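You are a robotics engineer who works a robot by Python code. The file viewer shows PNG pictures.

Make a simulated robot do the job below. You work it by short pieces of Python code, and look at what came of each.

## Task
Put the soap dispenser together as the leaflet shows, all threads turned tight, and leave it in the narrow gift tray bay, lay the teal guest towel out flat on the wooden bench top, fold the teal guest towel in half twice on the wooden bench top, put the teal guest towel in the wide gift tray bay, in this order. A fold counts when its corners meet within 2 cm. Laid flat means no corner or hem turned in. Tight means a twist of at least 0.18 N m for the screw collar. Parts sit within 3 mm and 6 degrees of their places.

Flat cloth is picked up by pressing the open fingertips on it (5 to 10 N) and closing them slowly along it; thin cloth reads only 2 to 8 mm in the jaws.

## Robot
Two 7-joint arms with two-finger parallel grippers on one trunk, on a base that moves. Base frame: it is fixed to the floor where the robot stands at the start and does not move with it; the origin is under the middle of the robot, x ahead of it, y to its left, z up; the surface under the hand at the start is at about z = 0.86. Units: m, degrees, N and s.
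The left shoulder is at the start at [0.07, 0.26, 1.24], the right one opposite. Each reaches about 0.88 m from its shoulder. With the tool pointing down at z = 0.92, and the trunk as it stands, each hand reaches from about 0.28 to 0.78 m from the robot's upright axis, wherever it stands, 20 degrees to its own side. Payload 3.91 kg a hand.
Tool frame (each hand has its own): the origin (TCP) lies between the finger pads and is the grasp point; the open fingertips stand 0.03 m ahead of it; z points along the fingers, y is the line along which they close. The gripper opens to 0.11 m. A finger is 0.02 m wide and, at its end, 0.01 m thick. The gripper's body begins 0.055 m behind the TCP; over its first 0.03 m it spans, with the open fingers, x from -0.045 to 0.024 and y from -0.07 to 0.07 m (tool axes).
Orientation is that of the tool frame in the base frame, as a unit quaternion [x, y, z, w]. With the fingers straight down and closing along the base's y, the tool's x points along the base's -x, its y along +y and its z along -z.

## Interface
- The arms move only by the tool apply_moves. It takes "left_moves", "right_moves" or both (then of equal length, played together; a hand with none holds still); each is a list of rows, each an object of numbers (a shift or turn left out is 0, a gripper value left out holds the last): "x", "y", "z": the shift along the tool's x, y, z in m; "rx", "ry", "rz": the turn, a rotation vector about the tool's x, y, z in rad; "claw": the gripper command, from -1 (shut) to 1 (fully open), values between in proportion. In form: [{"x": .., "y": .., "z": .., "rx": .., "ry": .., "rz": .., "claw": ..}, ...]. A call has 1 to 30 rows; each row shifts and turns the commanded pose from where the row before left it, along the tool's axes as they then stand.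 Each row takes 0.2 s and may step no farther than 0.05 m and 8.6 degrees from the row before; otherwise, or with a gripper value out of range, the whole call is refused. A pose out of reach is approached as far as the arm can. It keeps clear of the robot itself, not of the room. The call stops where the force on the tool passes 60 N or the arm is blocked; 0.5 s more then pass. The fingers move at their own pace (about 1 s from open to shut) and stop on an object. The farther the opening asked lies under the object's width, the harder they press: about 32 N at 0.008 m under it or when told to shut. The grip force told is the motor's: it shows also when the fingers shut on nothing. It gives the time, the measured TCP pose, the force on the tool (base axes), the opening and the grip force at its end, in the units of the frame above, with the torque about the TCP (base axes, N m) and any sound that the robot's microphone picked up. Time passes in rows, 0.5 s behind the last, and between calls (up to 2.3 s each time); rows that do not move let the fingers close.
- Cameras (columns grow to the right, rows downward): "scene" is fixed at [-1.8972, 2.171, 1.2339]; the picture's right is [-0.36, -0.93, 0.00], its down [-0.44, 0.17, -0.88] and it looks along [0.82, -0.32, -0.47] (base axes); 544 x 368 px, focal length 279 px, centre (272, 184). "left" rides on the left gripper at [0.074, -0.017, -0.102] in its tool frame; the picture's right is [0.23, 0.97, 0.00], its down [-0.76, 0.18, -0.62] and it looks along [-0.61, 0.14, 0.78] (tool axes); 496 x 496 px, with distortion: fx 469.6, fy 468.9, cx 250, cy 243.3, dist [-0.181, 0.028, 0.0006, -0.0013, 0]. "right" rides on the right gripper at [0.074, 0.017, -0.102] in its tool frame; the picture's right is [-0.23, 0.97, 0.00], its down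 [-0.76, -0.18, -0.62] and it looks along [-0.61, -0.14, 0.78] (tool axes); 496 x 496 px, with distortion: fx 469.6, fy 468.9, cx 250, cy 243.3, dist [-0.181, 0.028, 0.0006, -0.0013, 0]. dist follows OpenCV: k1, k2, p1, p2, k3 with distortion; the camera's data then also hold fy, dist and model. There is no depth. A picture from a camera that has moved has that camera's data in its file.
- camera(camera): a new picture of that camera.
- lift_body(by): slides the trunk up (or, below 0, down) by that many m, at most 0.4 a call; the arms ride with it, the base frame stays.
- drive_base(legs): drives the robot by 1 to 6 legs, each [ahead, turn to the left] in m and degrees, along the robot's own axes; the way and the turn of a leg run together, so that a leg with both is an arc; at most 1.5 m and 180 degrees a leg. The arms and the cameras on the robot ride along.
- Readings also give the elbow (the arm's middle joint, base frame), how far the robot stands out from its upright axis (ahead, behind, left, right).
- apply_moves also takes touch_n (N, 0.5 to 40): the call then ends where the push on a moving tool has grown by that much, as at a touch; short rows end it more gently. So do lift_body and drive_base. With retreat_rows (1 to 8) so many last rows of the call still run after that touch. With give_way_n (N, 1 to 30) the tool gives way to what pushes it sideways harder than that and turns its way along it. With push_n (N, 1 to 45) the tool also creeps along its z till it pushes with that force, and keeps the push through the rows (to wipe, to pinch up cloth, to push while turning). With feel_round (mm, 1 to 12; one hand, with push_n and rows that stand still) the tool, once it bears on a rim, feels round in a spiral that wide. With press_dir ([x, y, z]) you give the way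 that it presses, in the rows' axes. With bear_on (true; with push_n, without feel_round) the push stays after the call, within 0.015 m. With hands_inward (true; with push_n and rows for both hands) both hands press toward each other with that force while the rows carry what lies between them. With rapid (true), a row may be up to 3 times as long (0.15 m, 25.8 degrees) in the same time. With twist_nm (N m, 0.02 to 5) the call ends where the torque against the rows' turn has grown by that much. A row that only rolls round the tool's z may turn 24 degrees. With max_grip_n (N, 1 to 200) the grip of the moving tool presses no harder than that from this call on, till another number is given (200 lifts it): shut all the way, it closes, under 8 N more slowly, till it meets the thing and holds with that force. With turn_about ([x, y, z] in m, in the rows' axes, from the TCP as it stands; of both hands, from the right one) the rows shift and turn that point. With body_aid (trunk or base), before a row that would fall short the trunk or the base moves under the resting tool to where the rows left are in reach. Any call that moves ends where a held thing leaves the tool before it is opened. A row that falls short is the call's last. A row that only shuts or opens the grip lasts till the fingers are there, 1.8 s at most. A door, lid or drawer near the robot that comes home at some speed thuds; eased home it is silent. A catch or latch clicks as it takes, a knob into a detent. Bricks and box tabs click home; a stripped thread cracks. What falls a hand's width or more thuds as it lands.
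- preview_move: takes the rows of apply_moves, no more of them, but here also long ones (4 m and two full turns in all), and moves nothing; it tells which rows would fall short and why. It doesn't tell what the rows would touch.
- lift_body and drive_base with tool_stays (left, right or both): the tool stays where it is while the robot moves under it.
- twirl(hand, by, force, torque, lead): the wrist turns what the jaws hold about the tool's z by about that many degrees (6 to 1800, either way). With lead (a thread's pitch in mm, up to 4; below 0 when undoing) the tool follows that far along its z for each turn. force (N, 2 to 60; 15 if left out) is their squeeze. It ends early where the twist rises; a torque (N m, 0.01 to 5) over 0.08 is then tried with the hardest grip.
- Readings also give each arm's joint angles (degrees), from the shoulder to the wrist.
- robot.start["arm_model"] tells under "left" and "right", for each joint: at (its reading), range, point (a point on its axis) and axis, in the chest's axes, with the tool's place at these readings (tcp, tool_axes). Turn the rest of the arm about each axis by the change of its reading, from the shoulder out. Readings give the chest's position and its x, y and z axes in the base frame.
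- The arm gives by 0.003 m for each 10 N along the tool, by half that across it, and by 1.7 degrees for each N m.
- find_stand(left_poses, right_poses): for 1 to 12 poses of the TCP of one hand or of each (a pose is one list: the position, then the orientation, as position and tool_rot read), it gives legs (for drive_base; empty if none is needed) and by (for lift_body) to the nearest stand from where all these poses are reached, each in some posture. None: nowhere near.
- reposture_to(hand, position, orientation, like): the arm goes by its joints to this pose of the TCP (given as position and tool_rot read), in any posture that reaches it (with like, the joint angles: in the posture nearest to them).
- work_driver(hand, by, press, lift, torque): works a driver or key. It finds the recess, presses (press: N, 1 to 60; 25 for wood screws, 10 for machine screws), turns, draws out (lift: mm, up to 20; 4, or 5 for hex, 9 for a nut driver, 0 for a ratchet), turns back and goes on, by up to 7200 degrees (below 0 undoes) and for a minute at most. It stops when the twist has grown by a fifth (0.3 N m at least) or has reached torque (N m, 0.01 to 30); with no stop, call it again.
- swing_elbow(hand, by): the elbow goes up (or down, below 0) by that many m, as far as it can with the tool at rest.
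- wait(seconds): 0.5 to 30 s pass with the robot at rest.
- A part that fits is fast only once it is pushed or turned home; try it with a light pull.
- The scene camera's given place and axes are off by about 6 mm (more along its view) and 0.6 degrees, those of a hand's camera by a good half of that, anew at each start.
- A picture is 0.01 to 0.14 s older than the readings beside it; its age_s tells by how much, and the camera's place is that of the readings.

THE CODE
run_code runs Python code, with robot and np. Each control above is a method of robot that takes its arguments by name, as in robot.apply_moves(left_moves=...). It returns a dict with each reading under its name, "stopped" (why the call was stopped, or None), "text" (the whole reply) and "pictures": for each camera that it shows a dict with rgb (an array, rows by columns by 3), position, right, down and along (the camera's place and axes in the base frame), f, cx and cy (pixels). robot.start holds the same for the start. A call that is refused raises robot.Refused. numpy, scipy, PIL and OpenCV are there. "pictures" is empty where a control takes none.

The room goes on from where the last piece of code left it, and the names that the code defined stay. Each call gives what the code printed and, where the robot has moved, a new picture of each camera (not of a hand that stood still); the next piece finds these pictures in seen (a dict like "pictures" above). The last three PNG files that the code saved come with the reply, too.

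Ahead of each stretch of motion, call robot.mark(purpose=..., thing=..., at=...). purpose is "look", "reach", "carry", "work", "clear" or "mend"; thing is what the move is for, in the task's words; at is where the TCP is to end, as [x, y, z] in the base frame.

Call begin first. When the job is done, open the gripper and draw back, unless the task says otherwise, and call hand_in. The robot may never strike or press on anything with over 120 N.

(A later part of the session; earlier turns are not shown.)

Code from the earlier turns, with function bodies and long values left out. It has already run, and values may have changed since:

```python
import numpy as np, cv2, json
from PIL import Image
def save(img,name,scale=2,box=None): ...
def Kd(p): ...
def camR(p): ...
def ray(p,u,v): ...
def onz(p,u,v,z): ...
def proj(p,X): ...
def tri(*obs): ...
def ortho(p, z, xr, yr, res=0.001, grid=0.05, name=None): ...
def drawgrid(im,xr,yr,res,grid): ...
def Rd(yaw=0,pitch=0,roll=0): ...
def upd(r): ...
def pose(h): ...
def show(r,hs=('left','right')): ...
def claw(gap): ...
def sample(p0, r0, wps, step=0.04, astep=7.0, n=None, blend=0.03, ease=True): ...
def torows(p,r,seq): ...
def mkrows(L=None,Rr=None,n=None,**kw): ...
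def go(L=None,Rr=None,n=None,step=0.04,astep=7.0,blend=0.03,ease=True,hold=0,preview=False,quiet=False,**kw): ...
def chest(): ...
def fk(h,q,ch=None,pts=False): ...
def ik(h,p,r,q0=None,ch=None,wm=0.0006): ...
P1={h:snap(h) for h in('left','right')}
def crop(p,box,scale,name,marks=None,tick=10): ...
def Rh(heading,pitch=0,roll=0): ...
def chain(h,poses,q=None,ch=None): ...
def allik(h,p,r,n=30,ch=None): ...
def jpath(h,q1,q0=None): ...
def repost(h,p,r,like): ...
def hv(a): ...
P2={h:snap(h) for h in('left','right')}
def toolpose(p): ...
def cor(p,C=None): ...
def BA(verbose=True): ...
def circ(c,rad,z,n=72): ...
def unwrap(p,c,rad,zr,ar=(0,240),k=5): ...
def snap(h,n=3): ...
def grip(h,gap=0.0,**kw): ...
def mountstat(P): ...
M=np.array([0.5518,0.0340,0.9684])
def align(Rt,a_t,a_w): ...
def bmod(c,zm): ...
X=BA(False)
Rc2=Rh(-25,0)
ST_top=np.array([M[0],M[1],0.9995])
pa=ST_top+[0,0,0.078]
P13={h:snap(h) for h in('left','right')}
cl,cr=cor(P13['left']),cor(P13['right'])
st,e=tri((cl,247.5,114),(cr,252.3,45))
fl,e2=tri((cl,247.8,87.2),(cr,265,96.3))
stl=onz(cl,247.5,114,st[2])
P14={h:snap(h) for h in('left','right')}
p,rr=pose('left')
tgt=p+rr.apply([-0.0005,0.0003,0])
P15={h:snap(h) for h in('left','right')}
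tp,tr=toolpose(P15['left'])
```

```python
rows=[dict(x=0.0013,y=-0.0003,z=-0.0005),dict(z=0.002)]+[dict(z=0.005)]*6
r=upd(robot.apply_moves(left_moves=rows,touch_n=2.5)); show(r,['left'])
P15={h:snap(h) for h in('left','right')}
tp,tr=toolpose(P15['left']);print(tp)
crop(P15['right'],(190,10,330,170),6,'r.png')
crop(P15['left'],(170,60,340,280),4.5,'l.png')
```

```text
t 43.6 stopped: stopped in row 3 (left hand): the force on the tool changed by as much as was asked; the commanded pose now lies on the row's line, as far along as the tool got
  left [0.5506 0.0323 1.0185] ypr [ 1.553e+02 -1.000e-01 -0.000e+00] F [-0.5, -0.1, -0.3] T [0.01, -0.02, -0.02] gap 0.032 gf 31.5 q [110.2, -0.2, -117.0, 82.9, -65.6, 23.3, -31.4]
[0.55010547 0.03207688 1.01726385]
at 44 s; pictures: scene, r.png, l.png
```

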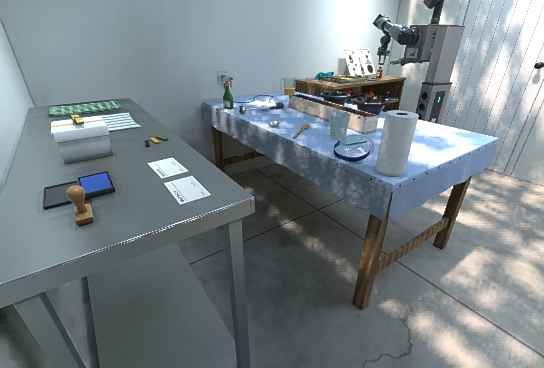

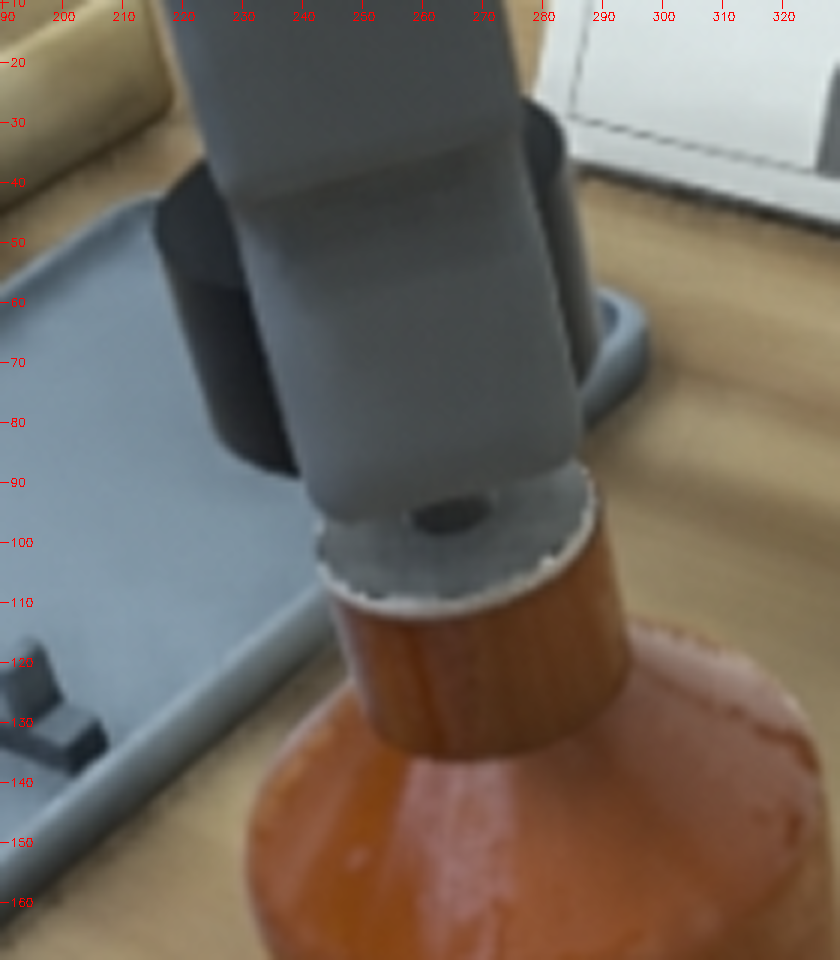

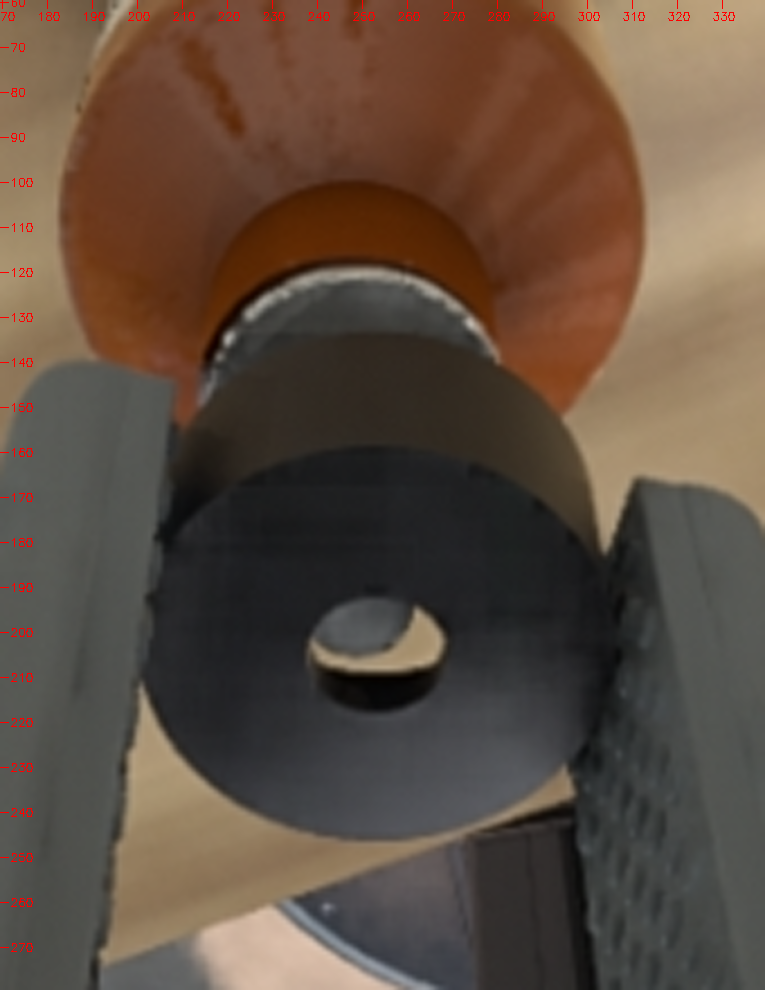

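```python
r=upd(robot.apply_moves(left_moves=[dict(x=0.0008,y=-0.0014,z=-0.0003)])); show(r,['left'])
P15={h:snap(h) for h in('left','right')}
tp,tr=toolpose(P15['left']);print(tp)
crop(P15['right'],(190,10,330,170),6,'r.png')
crop(P15['left'],(210,100,300,230),8,'l.png')
```

```text
t 44.0 stopped: None
  left [0.554  0.034  1.0179] ypr [ 1.553e+02  0.000e+00 -1.000e-01] F [0.2, 0.0, 0.4] T [-0.02, 0.02, -0.02] gap 0.032 gf 31.5 q [110.2, -0.1, -117.1, 82.6, -65.5, 23.4, -31.8]
[0.55348732 0.03363306 1.01679761]
at 44 s; pictures: scene, r.png, l.png
```

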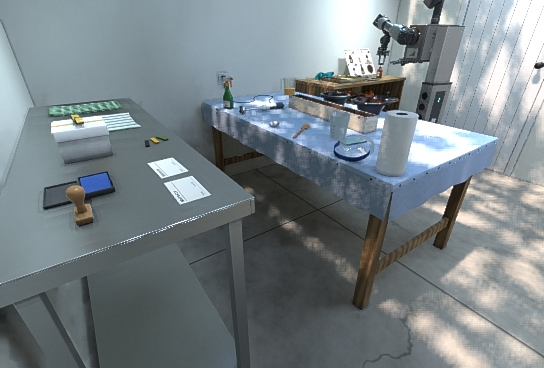

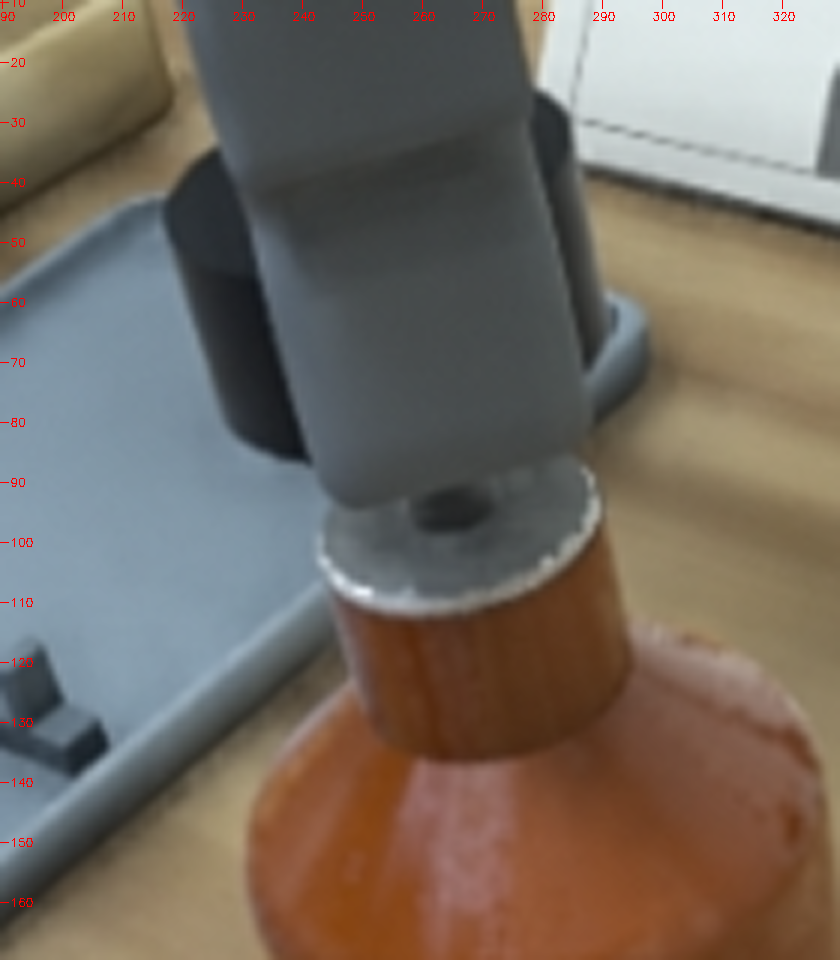

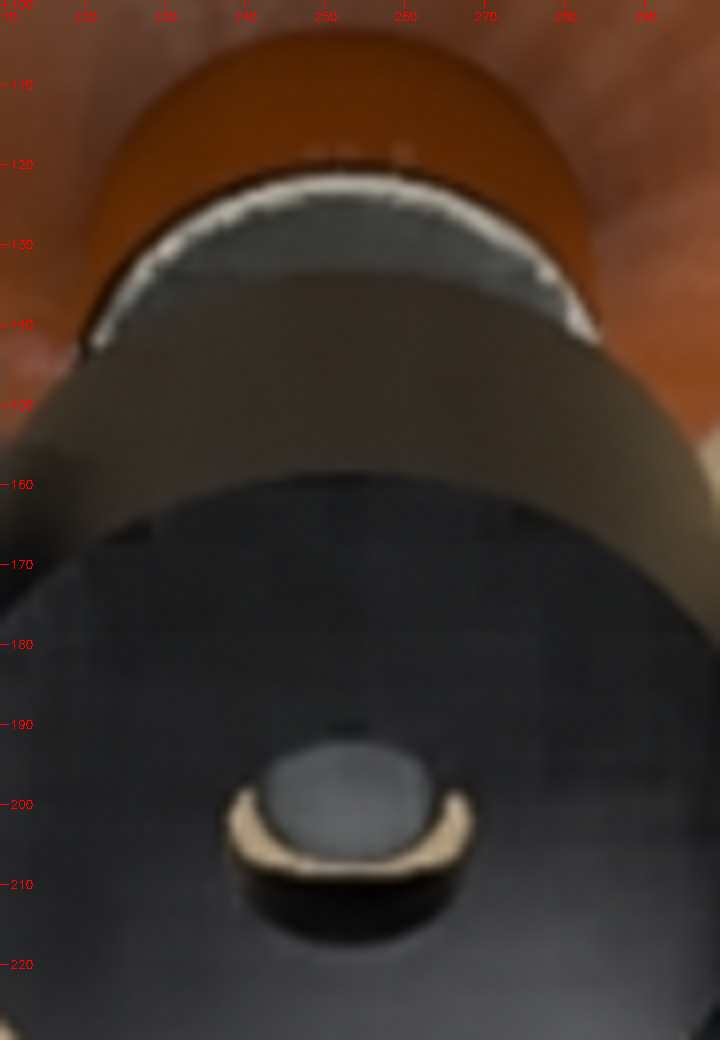

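```python
rows=[dict(z=0.002),dict(z=0.003)]+[dict(z=0.005)]*6
r=upd(robot.apply_moves(left_moves=rows,touch_n=3)); show(r,['left'])
P15={h:snap(h) for h in('left','right')}
tp,tr=toolpose(P15['left']);print(tp)
crop(P15['right'],(190,10,330,170),6,'r.png')
crop(P15['left'],(170,60,340,280),4.5,'l.png')
```

```text
t 45.8 stopped: stopped in row 7 (left hand): the force on the tool changed by as much as was asked; the commanded pose now lies on the row's line, as far along as the tool got
  left [0.555  0.035  1.0006] ypr [ 1.553e+02 -1.000e-01 -0.000e+00] F [-0.5, -0.4, 0.4] T [0.02, 0.0, 0.02] gap 0.032 gf 31.9 q [108.2, -0.4, -117.9, 81.7, -64.8, 21.9, -32.2]
[0.55485612 0.03288152 0.99988517]
at 46 s; pictures: scene, left, r.png, l.png
```

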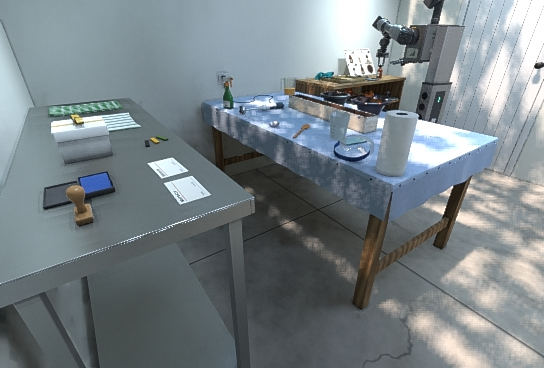

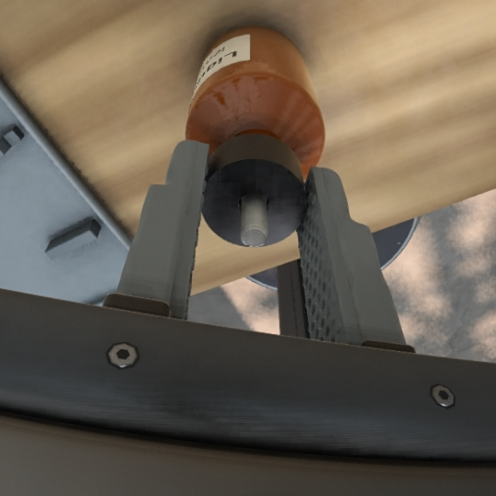

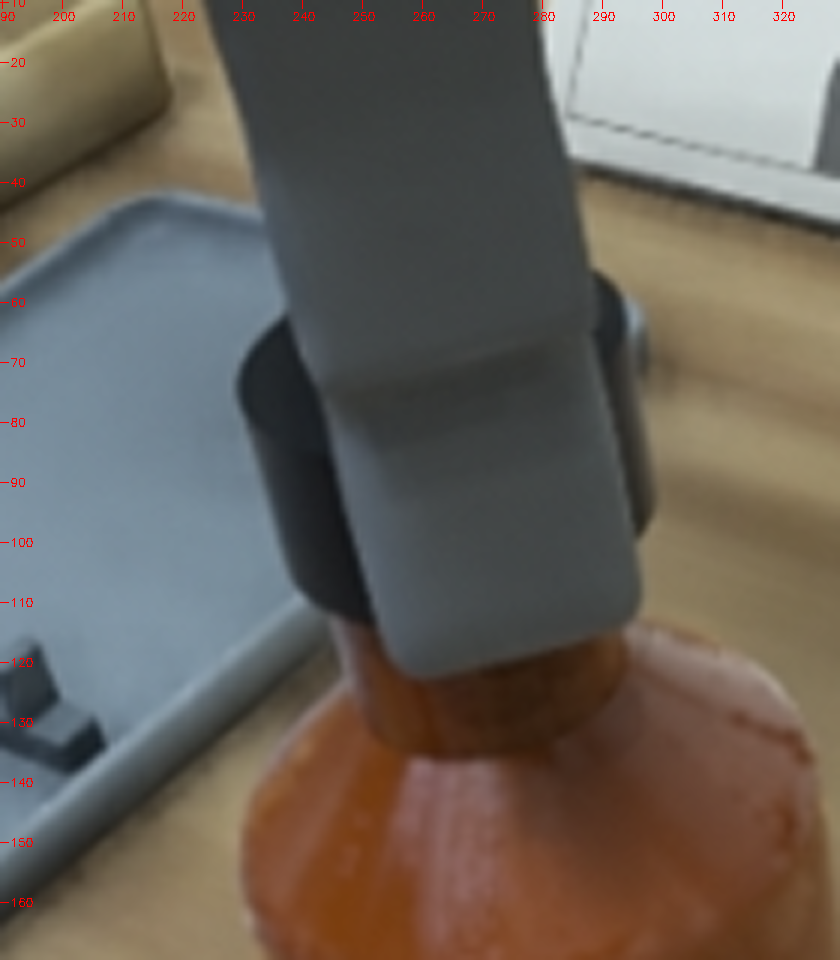

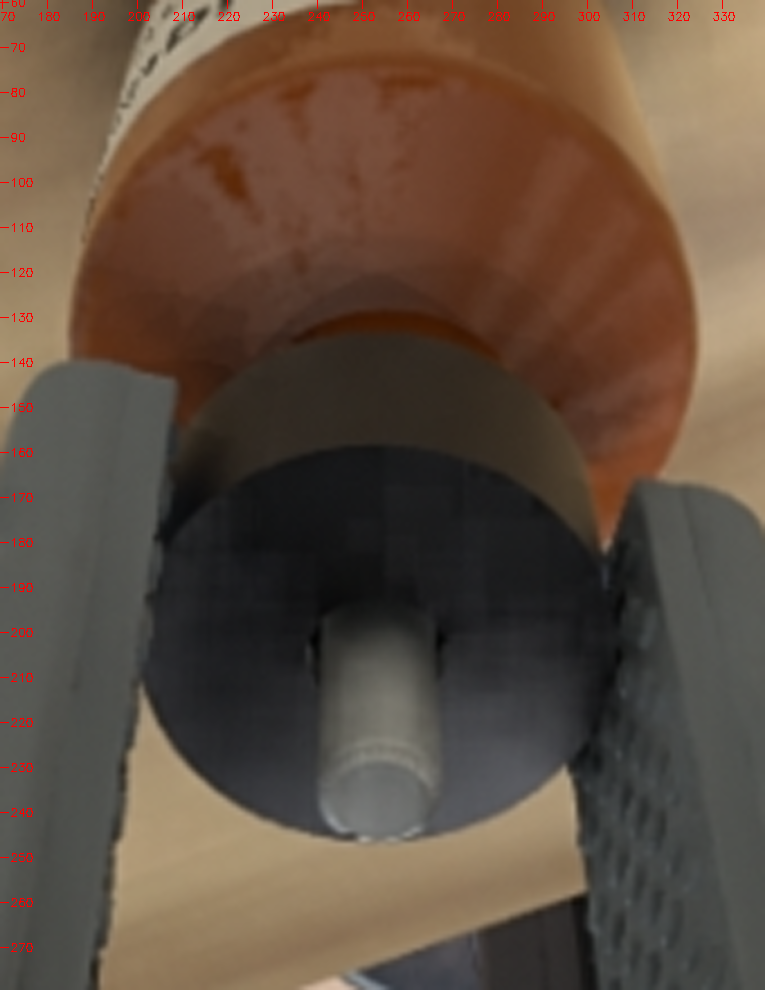

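```python
rows=[dict(x=-0.0006,y=0.0009,z=-0.0003),dict(z=0.001),dict(z=0.002)]+[dict(z=0.003)]*4
r=upd(robot.apply_moves(left_moves=rows,touch_n=3)); show(r,['left'])
P15={h:snap(h) for h in('left','right')}
tp,tr=toolpose(P15['left']);print(tp)
crop(P15['right'],(190,10,330,170),6,'r.png')
crop(P15['left'],(170,60,340,280),4.5,'l.png')
```

```text
t 47.5 stopped: stopped in row 6 (left hand): the force on the tool changed by as much as was asked; the commanded pose now lies on the row's line, as far along as the tool got
  left [0.5536 0.0334 0.9953] ypr [ 1.553e+02  0.000e+00 -1.000e-01] F [-0.5, 0.4, -0.5] T [0.04, -0.02, 0.0] gap 0.032 gf 32.1 q [107.6, -0.5, -117.9, 81.8, -64.6, 21.3, -31.9]
[0.55308724 0.0339649  0.99393345]
at 48 s; pictures: scene, left, r.png, l.png
```

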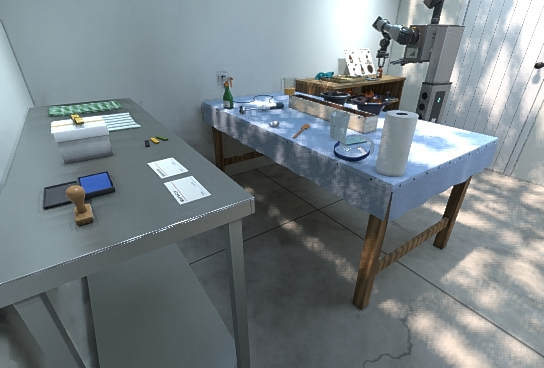

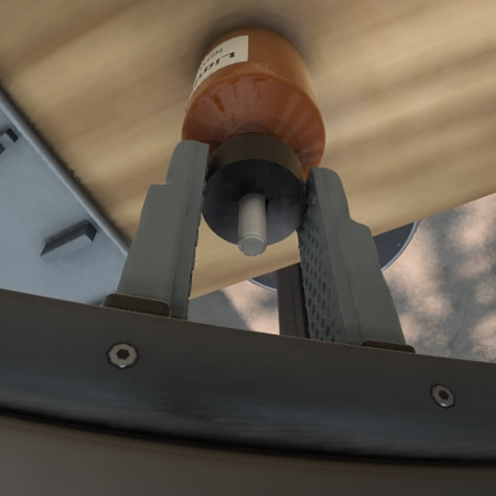

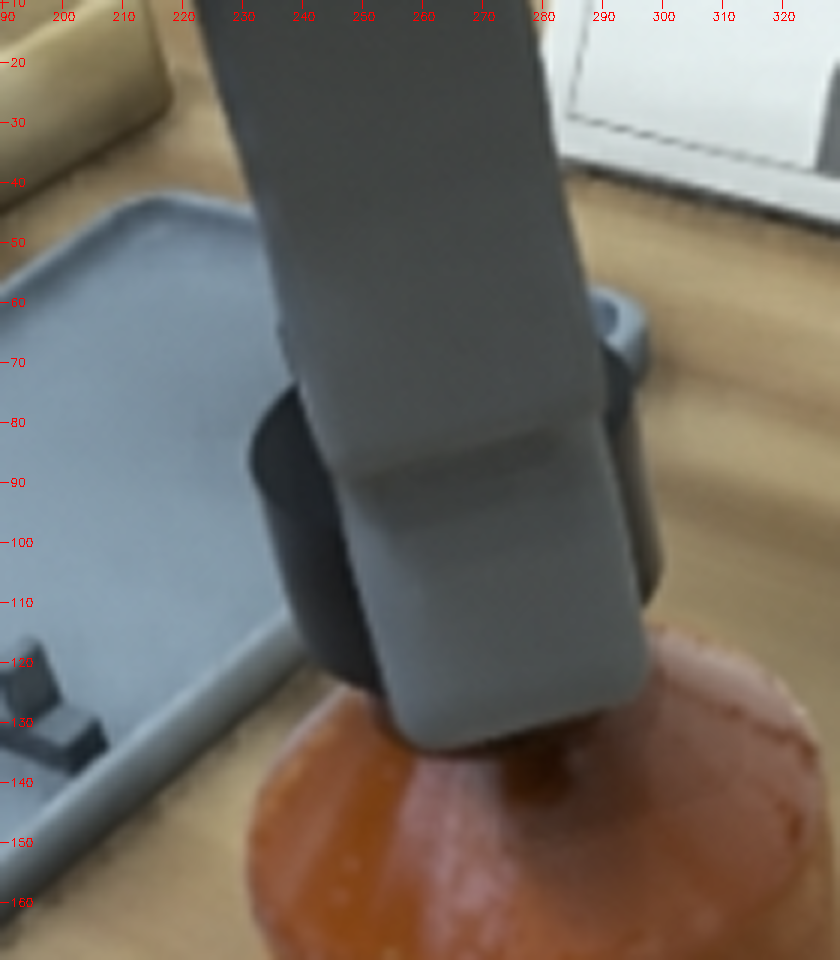

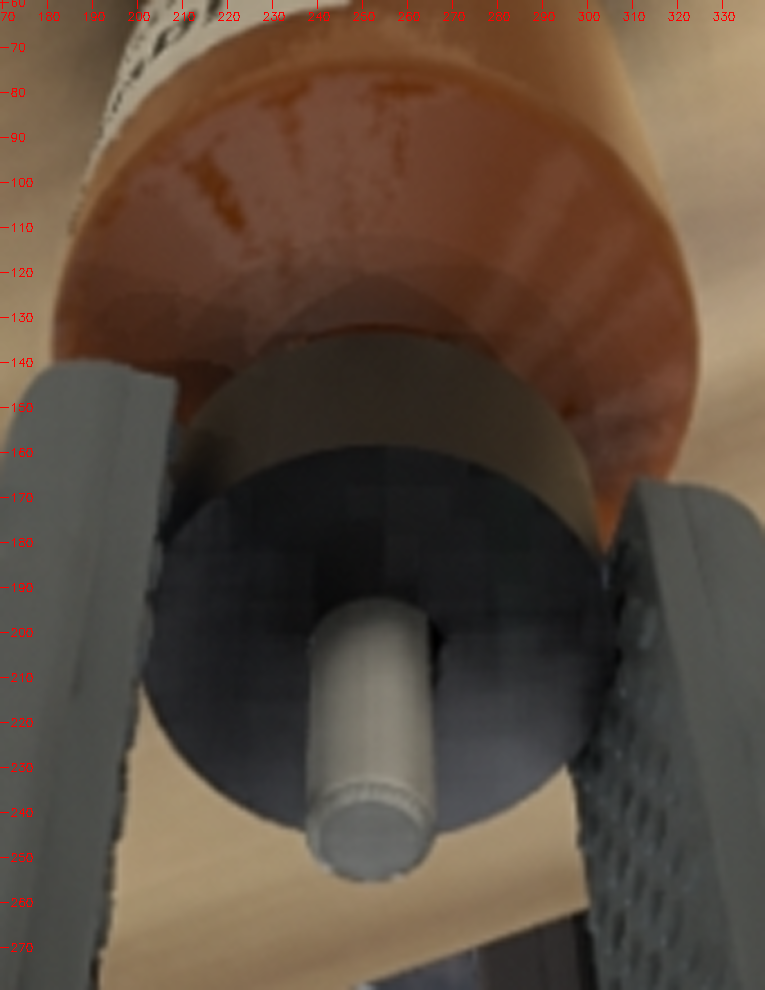

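```python
Rr_=Rh(60,78); zt=Rr_.apply([0,0,1])
Bc=np.array([0.5520,0.0340,0.0])
hold=Bc+[0,0,0.909]-0.008*zt
Rw=[(hold-0.075*hv(60)+[0,0,0.02],Rr_,0.085),(hold-0.0*zt,Rr_,0.085)]
r=go(None,Rw,step=0.03,preview=True)
if 'every row' in r['text']:
    robot.mark(purpose='reach',thing='soap dispenser bottle',at=hold.tolist())
    r=go(None,Rw,step=0.03); print(r['right_elbow'],r['left_ft_force'])
    P16={h:snap(h) for h in('left','right')}
    tp,tr=toolpose(P16['right']);print(tp,tr.inv().apply(Bc+[0,0,0.909]-tp))
    crop(P16['right'],(60,0,460,360),2.7,'r.png',proj(cor(P16['right']),np.vstack([circ(Bc,0.0277,0.934),circ(Bc,0.0277,0.864),circ(Bc,0.016,0.9645)])),tick=20)
```

```text
7 rows: every row is in reach
t 49.3 stopped: None
  right [0.5477 0.0259 0.91  ] ypr [-119.1  -78.3    0.8] F [0.3, -1.0, -0.4] T [-0.03, -0.02, -0.01] gap 0.0851 gf 0.1 q [43.2, 27.6, -75.4, 98.8, -2.0, -11.0, -130.6]
[0.313, -0.4061, 0.9882] [-0.1, -0.3, 0.3]
[0.54758186 0.02602039 0.91189298] [-0.00095846 -0.00018823  0.0095189 ]
at 49 s; pictures: scene, right, r.png
```

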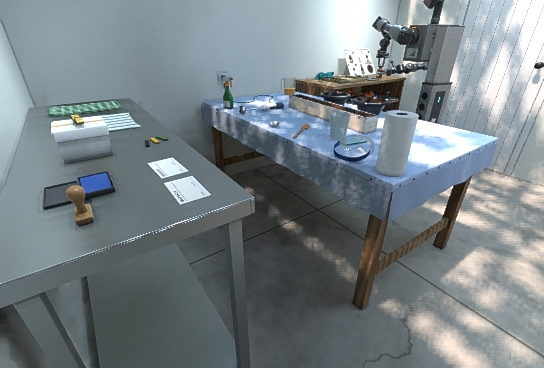

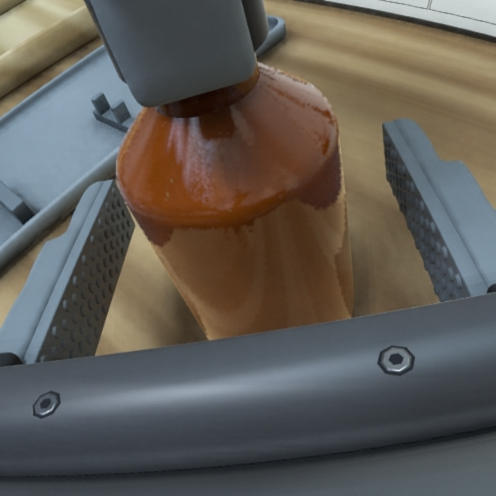

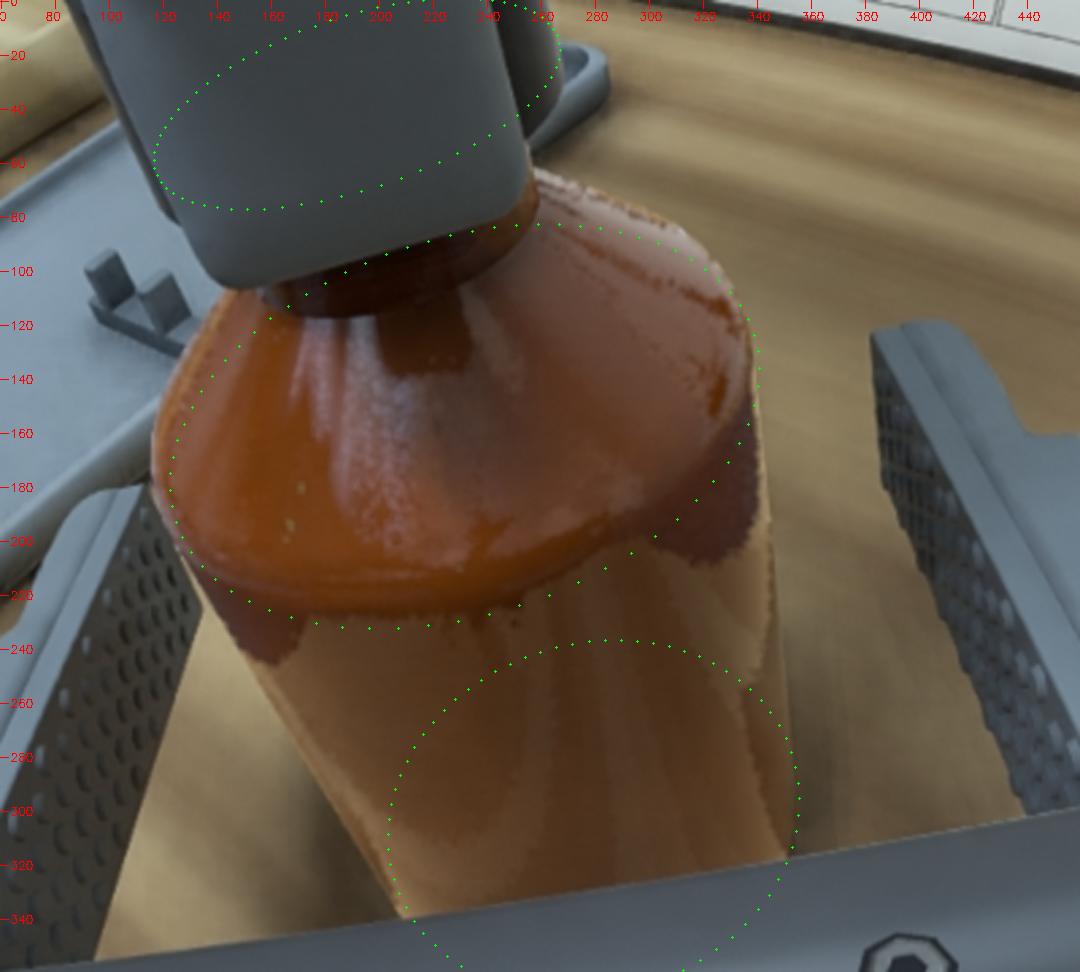

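```python
r=upd(robot.apply_moves(right_moves=[dict(y=-0.001,claw=claw(0.062))]))
r=grip('right',0.0); show(r); print(r['text'])
```

```text
t 50.7 stopped: None
  right [0.5476 0.0257 0.9105] ypr [-119.5  -78.     0.7] F [-0.6, 0.3, 0.0] T [0.0, 0.0, -0.01] gap 0.0553 gf 31.5 q [43.0, 27.7, -75.4, 98.9, -1.9, -11.0, -130.7]
t 50.7 stopped: None
  left [0.5535 0.0334 0.9953] ypr [ 1.553e+02  0.000e+00 -1.000e-01] F [-1.1, 0.7, 0.3] T [0.05, 0.02, -0.01] gap 0.032 gf 31.7 q [107.6, -0.5, -117.9, 81.8, -64.6, 21.3, -31.9]
  right [0.5476 0.0257 0.9105] ypr [-119.5  -78.     0.7] F [-0.6, 0.3, 0.0] T [0.0, 0.0, -0.01] gap 0.0553 gf 31.5 q [43.0, 27.7, -75.4, 98.9, -1.9, -11.0, -130.7]
clock: 50.7
left_position: [0.5535, 0.0334, 0.9953]
left_tool_rot: [0.977, -0.214, 0.0, -0.001]
left_ft_force: [-1.1, 0.7, 0.3]
left_mean force: [-0.58, 0.36, 0.78]
left_torque: [0.05, 0.02, -0.01]
left_finger_gap: 0.032
left_gripper_force: 31.7
left_joint angles: [107.6, -0.5, -117.9, 81.8, -64.6, 21.3, -31.9]
left_elbow: [0.4331, 0.2297, 1.3403]
right_position: [0.5476, 0.0257, 0.9105]
right_tool_rot: [0.673, 0.388, 0.546, -0.313]
right_ft_force: [-0.6, 0.3, 0.0]
right_mean force: [0.43, -0.15, 0.17]
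right_torque: [0.0, 0.0, -0.01]
right_finger_gap: 0.0553
right_gripper_force: 31.5
right_joint angles: [43.0, 27.7, -75.4, 98.9, -1.9, -11.0, -130.7]
right_elbow: [0.314, -0.4106, 0.9914]
right joints allow a turn about the tool's z of: [330.0, -50.0]
trunk travel left (down, up): [-0.749, 0.191]
robot x, y, heading: [0.0001, 0.0027, 0.1]
stands out: [0.652, 0.284, 0.327, 0.482]
chest position: [0.0007, -0.0001, 1.2385]
chest axes: [[1.0, 0.0, 0.0], [0.0, 1.0, 0.0001], [0.0, -0.0001, 1.0]]
at 51 s; pictures: scene, right
```

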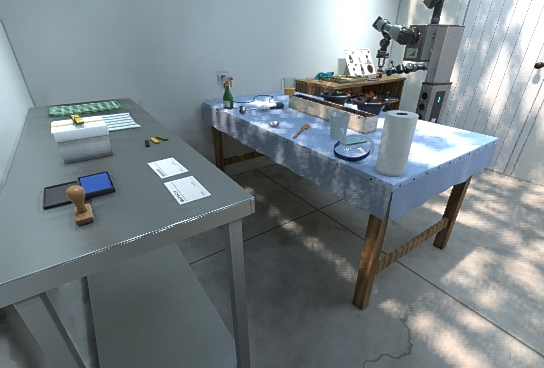

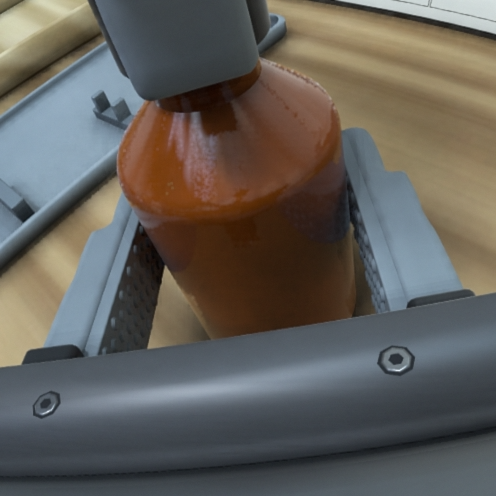

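```python
robot.mark(purpose='work',thing='screw collar',at=[0.553,0.034,0.988])
rows=[dict(rz=float(np.radians(a))) for a in (10,18,20,20,20,20,15,8)]
print(robot.preview_move(left_moves=rows)['text'])
r=upd(robot.apply_moves(left_moves=rows,push_n=4,twist_nm=0.15)); show(r); print(r['text'][-400:])
```

```text
every row is in reach
t 52.9 stopped: None
  left [0.5523 0.0339 0.994 ] ypr [23.9  0.   0.1] F [-2.8, 2.0, 4.4] T [-0.19, 0.06, -0.01] gap 0.032 gf 31.9 q [117.9, -7.3, -139.2, 86.5, -38.3, 30.5, -150.3]
  right [0.5486 0.0258 0.9093] ypr [-120.9  -78.2   -0.7] F [3.3, -1.9, -0.1] T [0.21, 0.12, -0.03] gap 0.0553 gf 31.8 q [42.9, 27.6, -75.4, 98.8, -1.8, -11.1, -130.5]
oint angles: [42.9, 27.6, -75.4, 98.8, -1.8, -11.1, -130.5]
right_elbow: [0.3155, -0.4107, 0.9871]
left joints allow a turn about the tool's z of: [20.0, -340.0]
trunk travel left (down, up): [-0.749, 0.191]
robot x, y, heading: [0.0001, 0.0027, 0.1]
stands out: [0.601, 0.284, 0.324, 0.481]
chest position: [0.0005, 0.0, 1.2385]
chest axes: [[1.0, 0.0, 0.0001], [0.0, 1.0, 0.0], [-0.0001, 0.0, 1.0]]
at 53 s; pictures: scene, left
```

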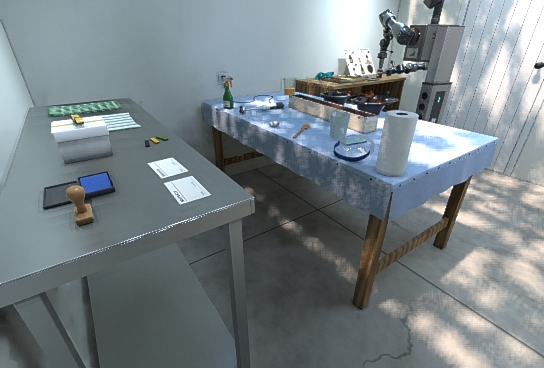

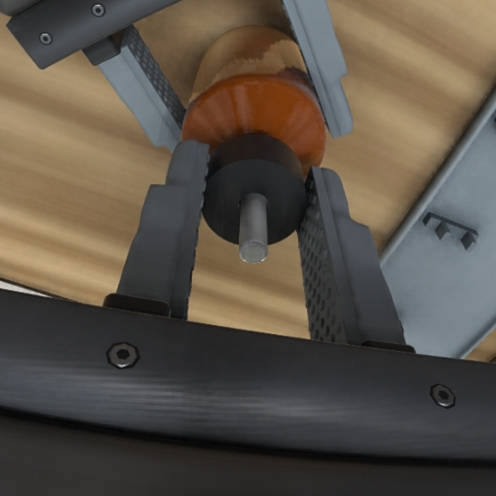

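```python
r=upd(robot.twirl(hand='left',by=900,force=20,torque=0.25,lead=3)); show(r); print(r['text'][-600:])
P17={h:snap(h) for h in('left','right')}
crop(P17['left'],(150,20,360,300),3.5,'l.png')
```

```text
t 106.3 stopped: the twist at the wrist rose to the torque asked for
  left [0.5535 0.0349 0.9867] ypr [-175.9   -0.6   -0.3] F [1.5, 0.0, 0.2] T [-0.02, 0.01, 0.03] gap 0.0498 gf 0.0 q [96.3, 2.3, -98.2, 77.3, -83.7, 7.2, -10.8]
  right [0.5473 0.0274 0.9103] ypr [-119.4  -78.1    0.9] F [-0.3, 1.4, -0.4] T [0.03, -0.07, -0.02] gap 0.055 gf 31.2 q [42.9, 27.6, -75.4, 98.9, -1.8, -11.1, -130.9]
.313]
right_ft_force: [-0.3, 1.4, -0.4]
right_mean force: [0.33, 0.56, 0.17]
right_torque: [0.03, -0.07, -0.02]
right_finger_gap: 0.055
right_gripper_force: 31.2
right_joint angles: [42.9, 27.6, -75.4, 98.9, -1.8, -11.1, -130.9]
right_elbow: [0.3155, -0.4107, 0.9871]
trunk travel left (down, up): [-0.748, 0.192]
robot x, y, heading: [0.0001, 0.0027, 0.1]
stands out: [0.651, 0.284, 0.323, 0.481]
chest position: [0.0008, 0.0, 1.2385]
chest axes: [[1.0, 0.0, -0.0002], [0.0, 1.0, 0.0], [0.0002, 0.0, 1.0]]
fingers rolled: 594.0
strokes: 6
stopped: the twist at the wrist rose to the torque asked for
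at 106 s; pictures: scene, left, l.png
```

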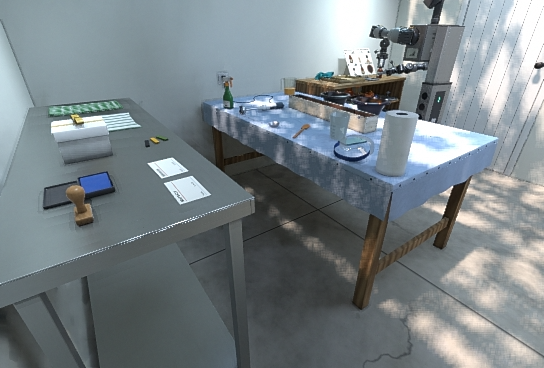

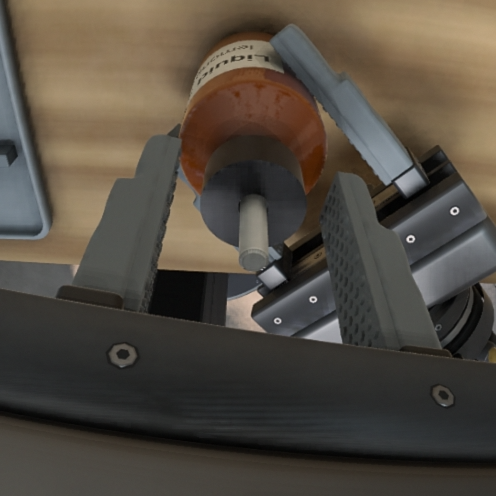

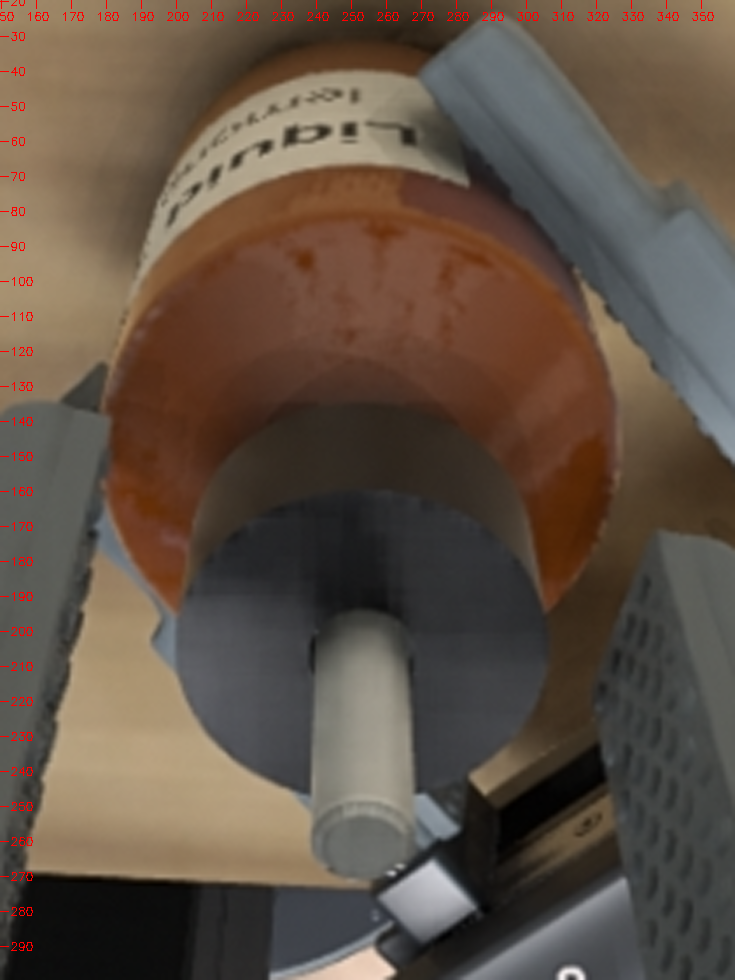

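```python
tp,tr=toolpose(P17['left']); cl=cor(P17['left'])
hole=onz(cl,253.2,206.5,tp[2]-0.0135); print('collar',hole,tp)
Image.fromarray(unwrap(cl,hole,0.0280,(0.875,0.93),(-50,100),7)).save('u.png')
print('panel4 stem top',tri((cor(P2['left']),366,293),(cor(P1['right']),362.3,122.5),(cor(P2['right']),346,3)))
print('panel4 head',tri((cor(P2['left']),398.5,332),(cor(P1['right']),369.5,152)))
print(X['leaf'])
```

```text
collar [0.55275224 0.03388647 0.97341295] [0.55329436 0.03416713 0.98691295]
panel4 stem top (array([0.7379916 , 0.19735787, 0.90364816]), [0.008, 0.0043, 0.0037])
panel4 head (array([0.75782781, 0.20221523, 0.93827549]), [0.0002, 0.0002])
[0.70125043 0.27052423 0.86522567]
at 106 s; pictures: u.png
```

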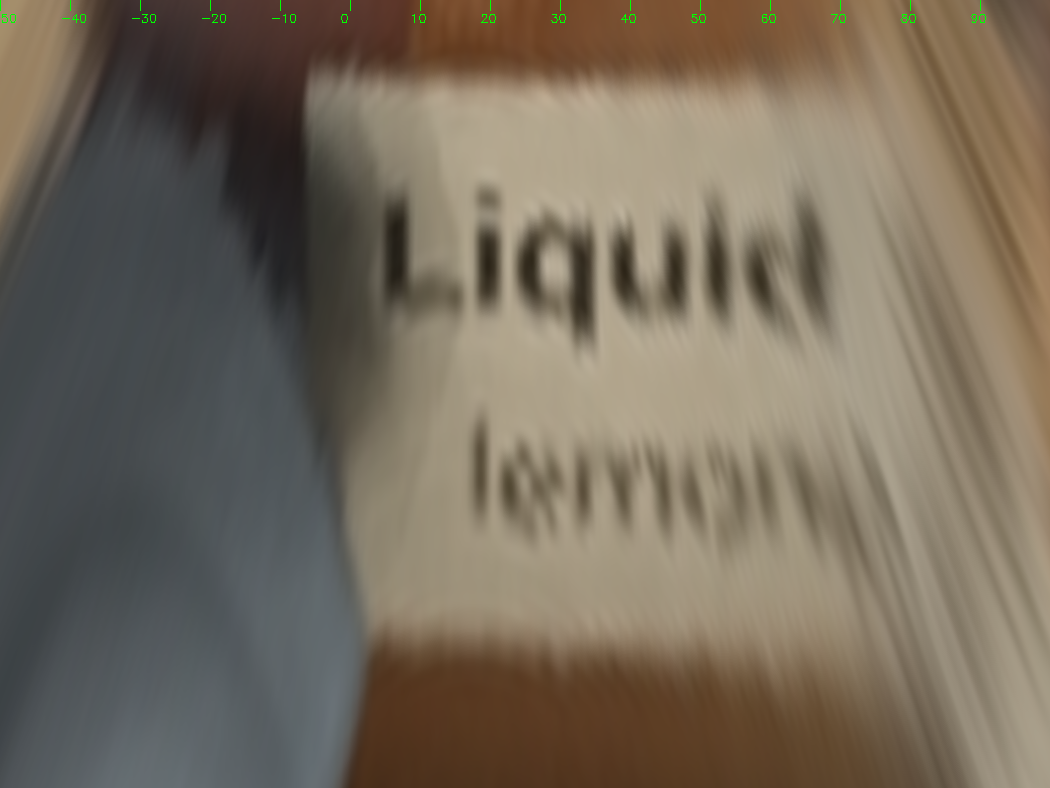

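```python
p,rr=pose('left'); H0=X['head'].copy(); d=X['spout']-X['head']; sh=np.degrees(np.arctan2(d[1],d[0])); print(H0,sh)
Rhd=Rh(sh,0); ph=np.array([H0[0],H0[1],0.903])
Lw=[(p+[0,0,0.06],None,0.05),([0.615,0.18,1.01],Rhd,0.036),(ph+[0,0,0.06],Rhd,0.036),(ph+[0,0,0.022],Rhd,0.036)]
r=go(Lw,step=0.035,preview=True)
if 'every row' in r['text']:
    robot.mark(purpose='reach',thing='soap dispenser head',at=ph.tolist())
    r=go(Lw,step=0.035)
    P18={h:snap(h) for h in('left','right')}
    crop(P18['left'],(170,20,350,240),4.5,'l.png',proj(cor(P18['left']),np.vstack([circ(H0,0.011,H0[2],36),[H0,X['spout']]])))
    crop(P18['right'],(60,0,400,200),3,'r.png',tick=20)
```

```text
[0.6316255  0.21492168 0.8857484 ] 19.712046616541727
11 rows: every row is in reach
t 108.9 stopped: None
  left [0.6285 0.2158 0.9258] ypr [-160.4   -0.2    0. ] F [-0.5, 0.3, 0.4] T [0.0, -0.02, 0.01] gap 0.0359 gf 0.0 q [99.4, 15.8, -123.8, 70.3, -62.9, 18.5, -14.0]
at 109 s; pictures: scene, left, l.png, r.png
```

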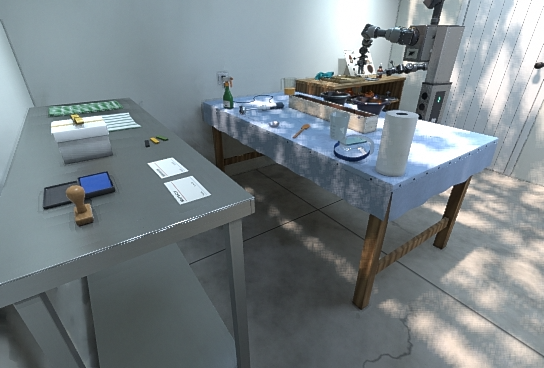

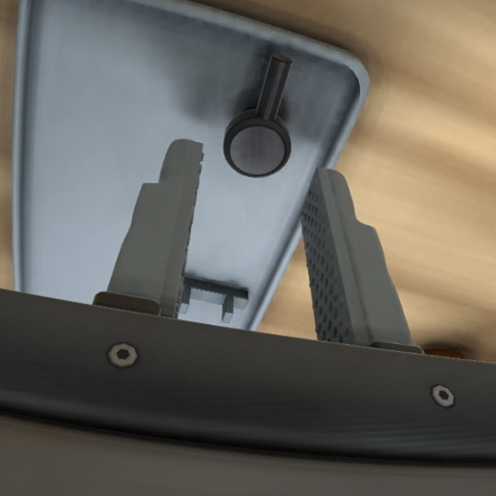

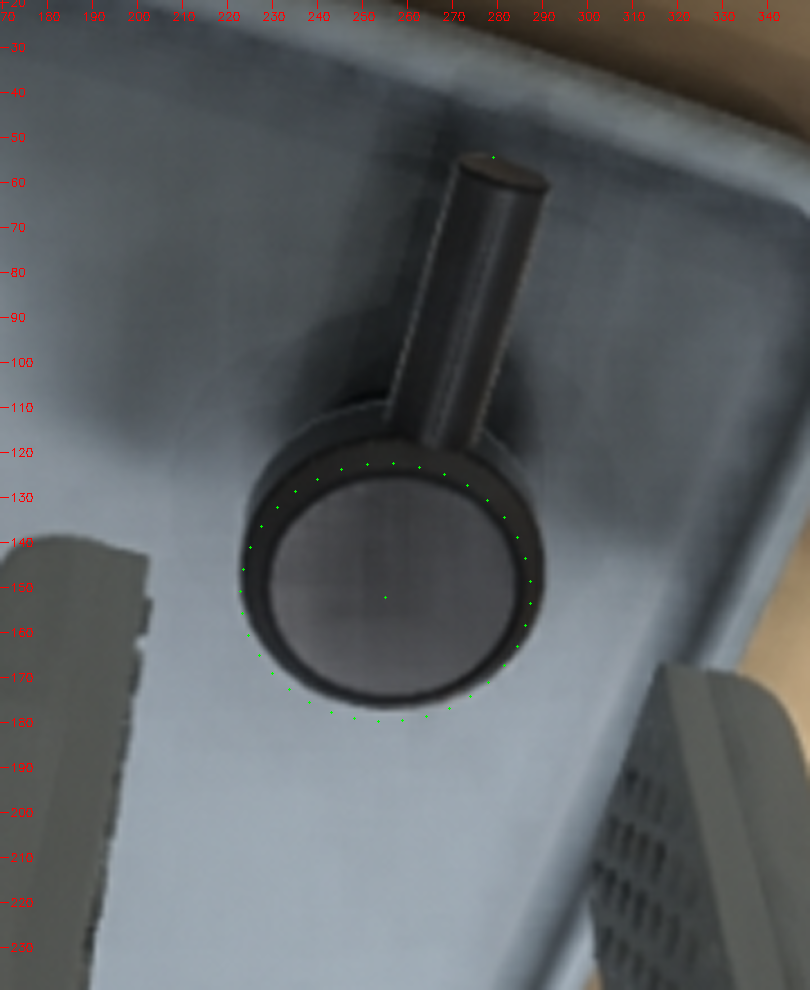

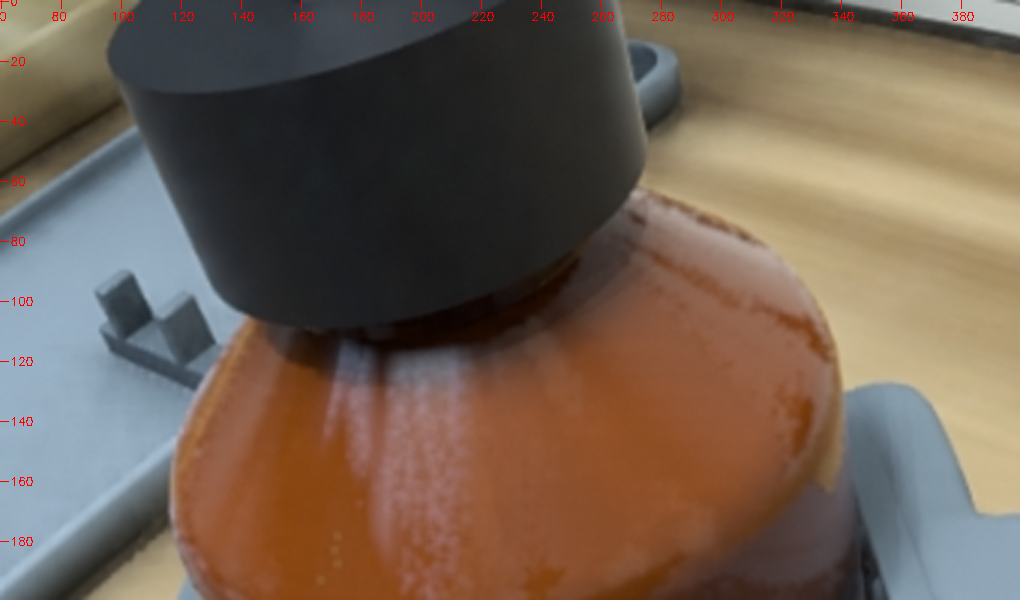

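```python
tp,tr=toolpose(P18['left']); cl=cor(P18['left'])
q=onz(cl,256.5,149.5,H0[2]); q2=onz(cl,281.5,57.5,X['spout'][2]); ct=tr.inv().apply(q-tp); d=tr.inv().apply(q2-q)
print(ct,d,np.degrees(np.arctan2(d[1],d[0])),tp)
p,rr=pose('left')
dz=(p[2]+tp[2])/2-0.9030
r=upd(robot.apply_moves(left_moves=[dict(x=float(ct[0]),y=float(ct[1]),z=dz*0.5),dict(z=dz*0.35),dict(z=dz*0.15)])); show(r,['left'])
P19={'left':snap('left')}
tp,tr=toolpose(P19['left']);print(tp)
crop(P19['left'],(170,60,350,260),4.5,'l.png',proj(cor(P19['left']),np.vstack([circ(tp,0.0095,H0[2],36),[[tp[0],tp[1],H0[2]]]])))
```

```text
[0.00547629 0.00011531 0.03913702] [0.03122498 0.00072664 0.00512584] 1.3330934212743177 [0.6274017  0.21341921 0.92486837]
t 109.8 stopped: None
  left [0.6349 0.217  0.9021] ypr [-160.4   -0.2    0. ] F [0.0, -0.2, -0.1] T [-0.01, 0.02, 0.0] gap 0.0359 gf 0.1 q [96.7, 14.8, -124.7, 66.6, -61.3, 18.3, -15.7]
[0.63414021 0.21778076 0.90208221]
at 110 s; pictures: scene, left, l.png
```

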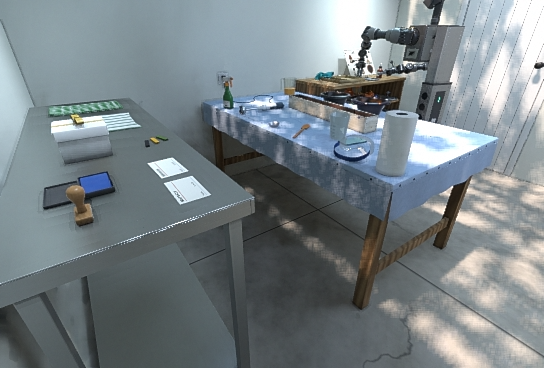

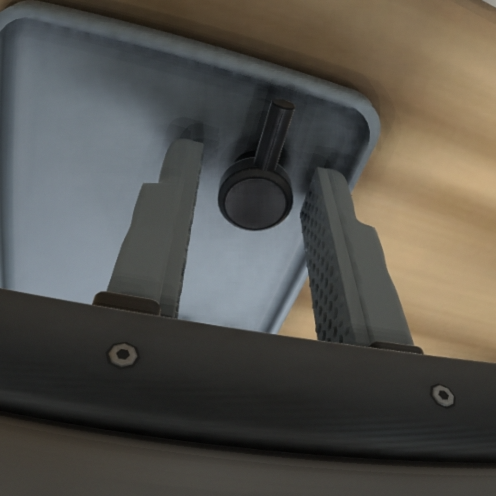

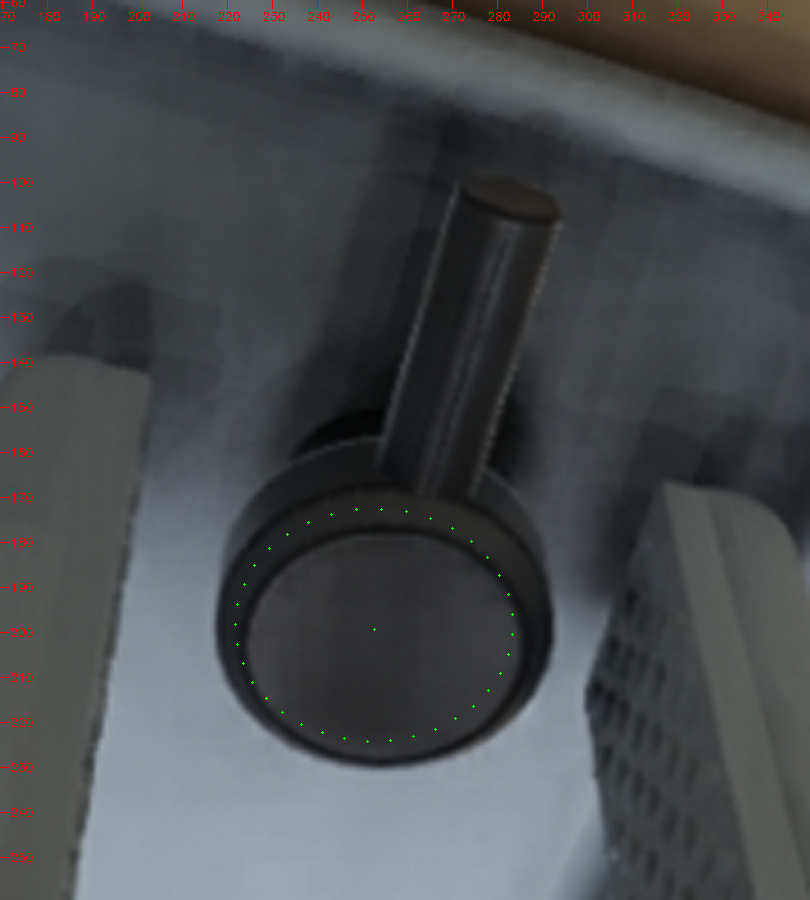

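```python
r=grip('left',0.0)
P20={'left':snap('left')}
tp,tr=toolpose(P20['left']);print(tp)
crop(P20['left'],(170,60,350,260),4.5,'l.png',proj(cor(P20['left']),np.vstack([circ(tp,0.0095,H0[2],36),[[tp[0],tp[1],H0[2]]]])))
```

```text
t 110.6 stopped: None
  left [0.634  0.2175 0.9038] ypr [-160.4   -0.2    0. ] F [-0.2, -0.5, -0.2] T [-0.03, 0.04, 0.03] gap 0.0227 gf 31.6 q [96.7, 14.8, -124.7, 66.6, -61.3, 18.4, -15.7]
[0.63412375 0.21716146 0.90209321]
at 111 s; pictures: scene, left, l.png
```

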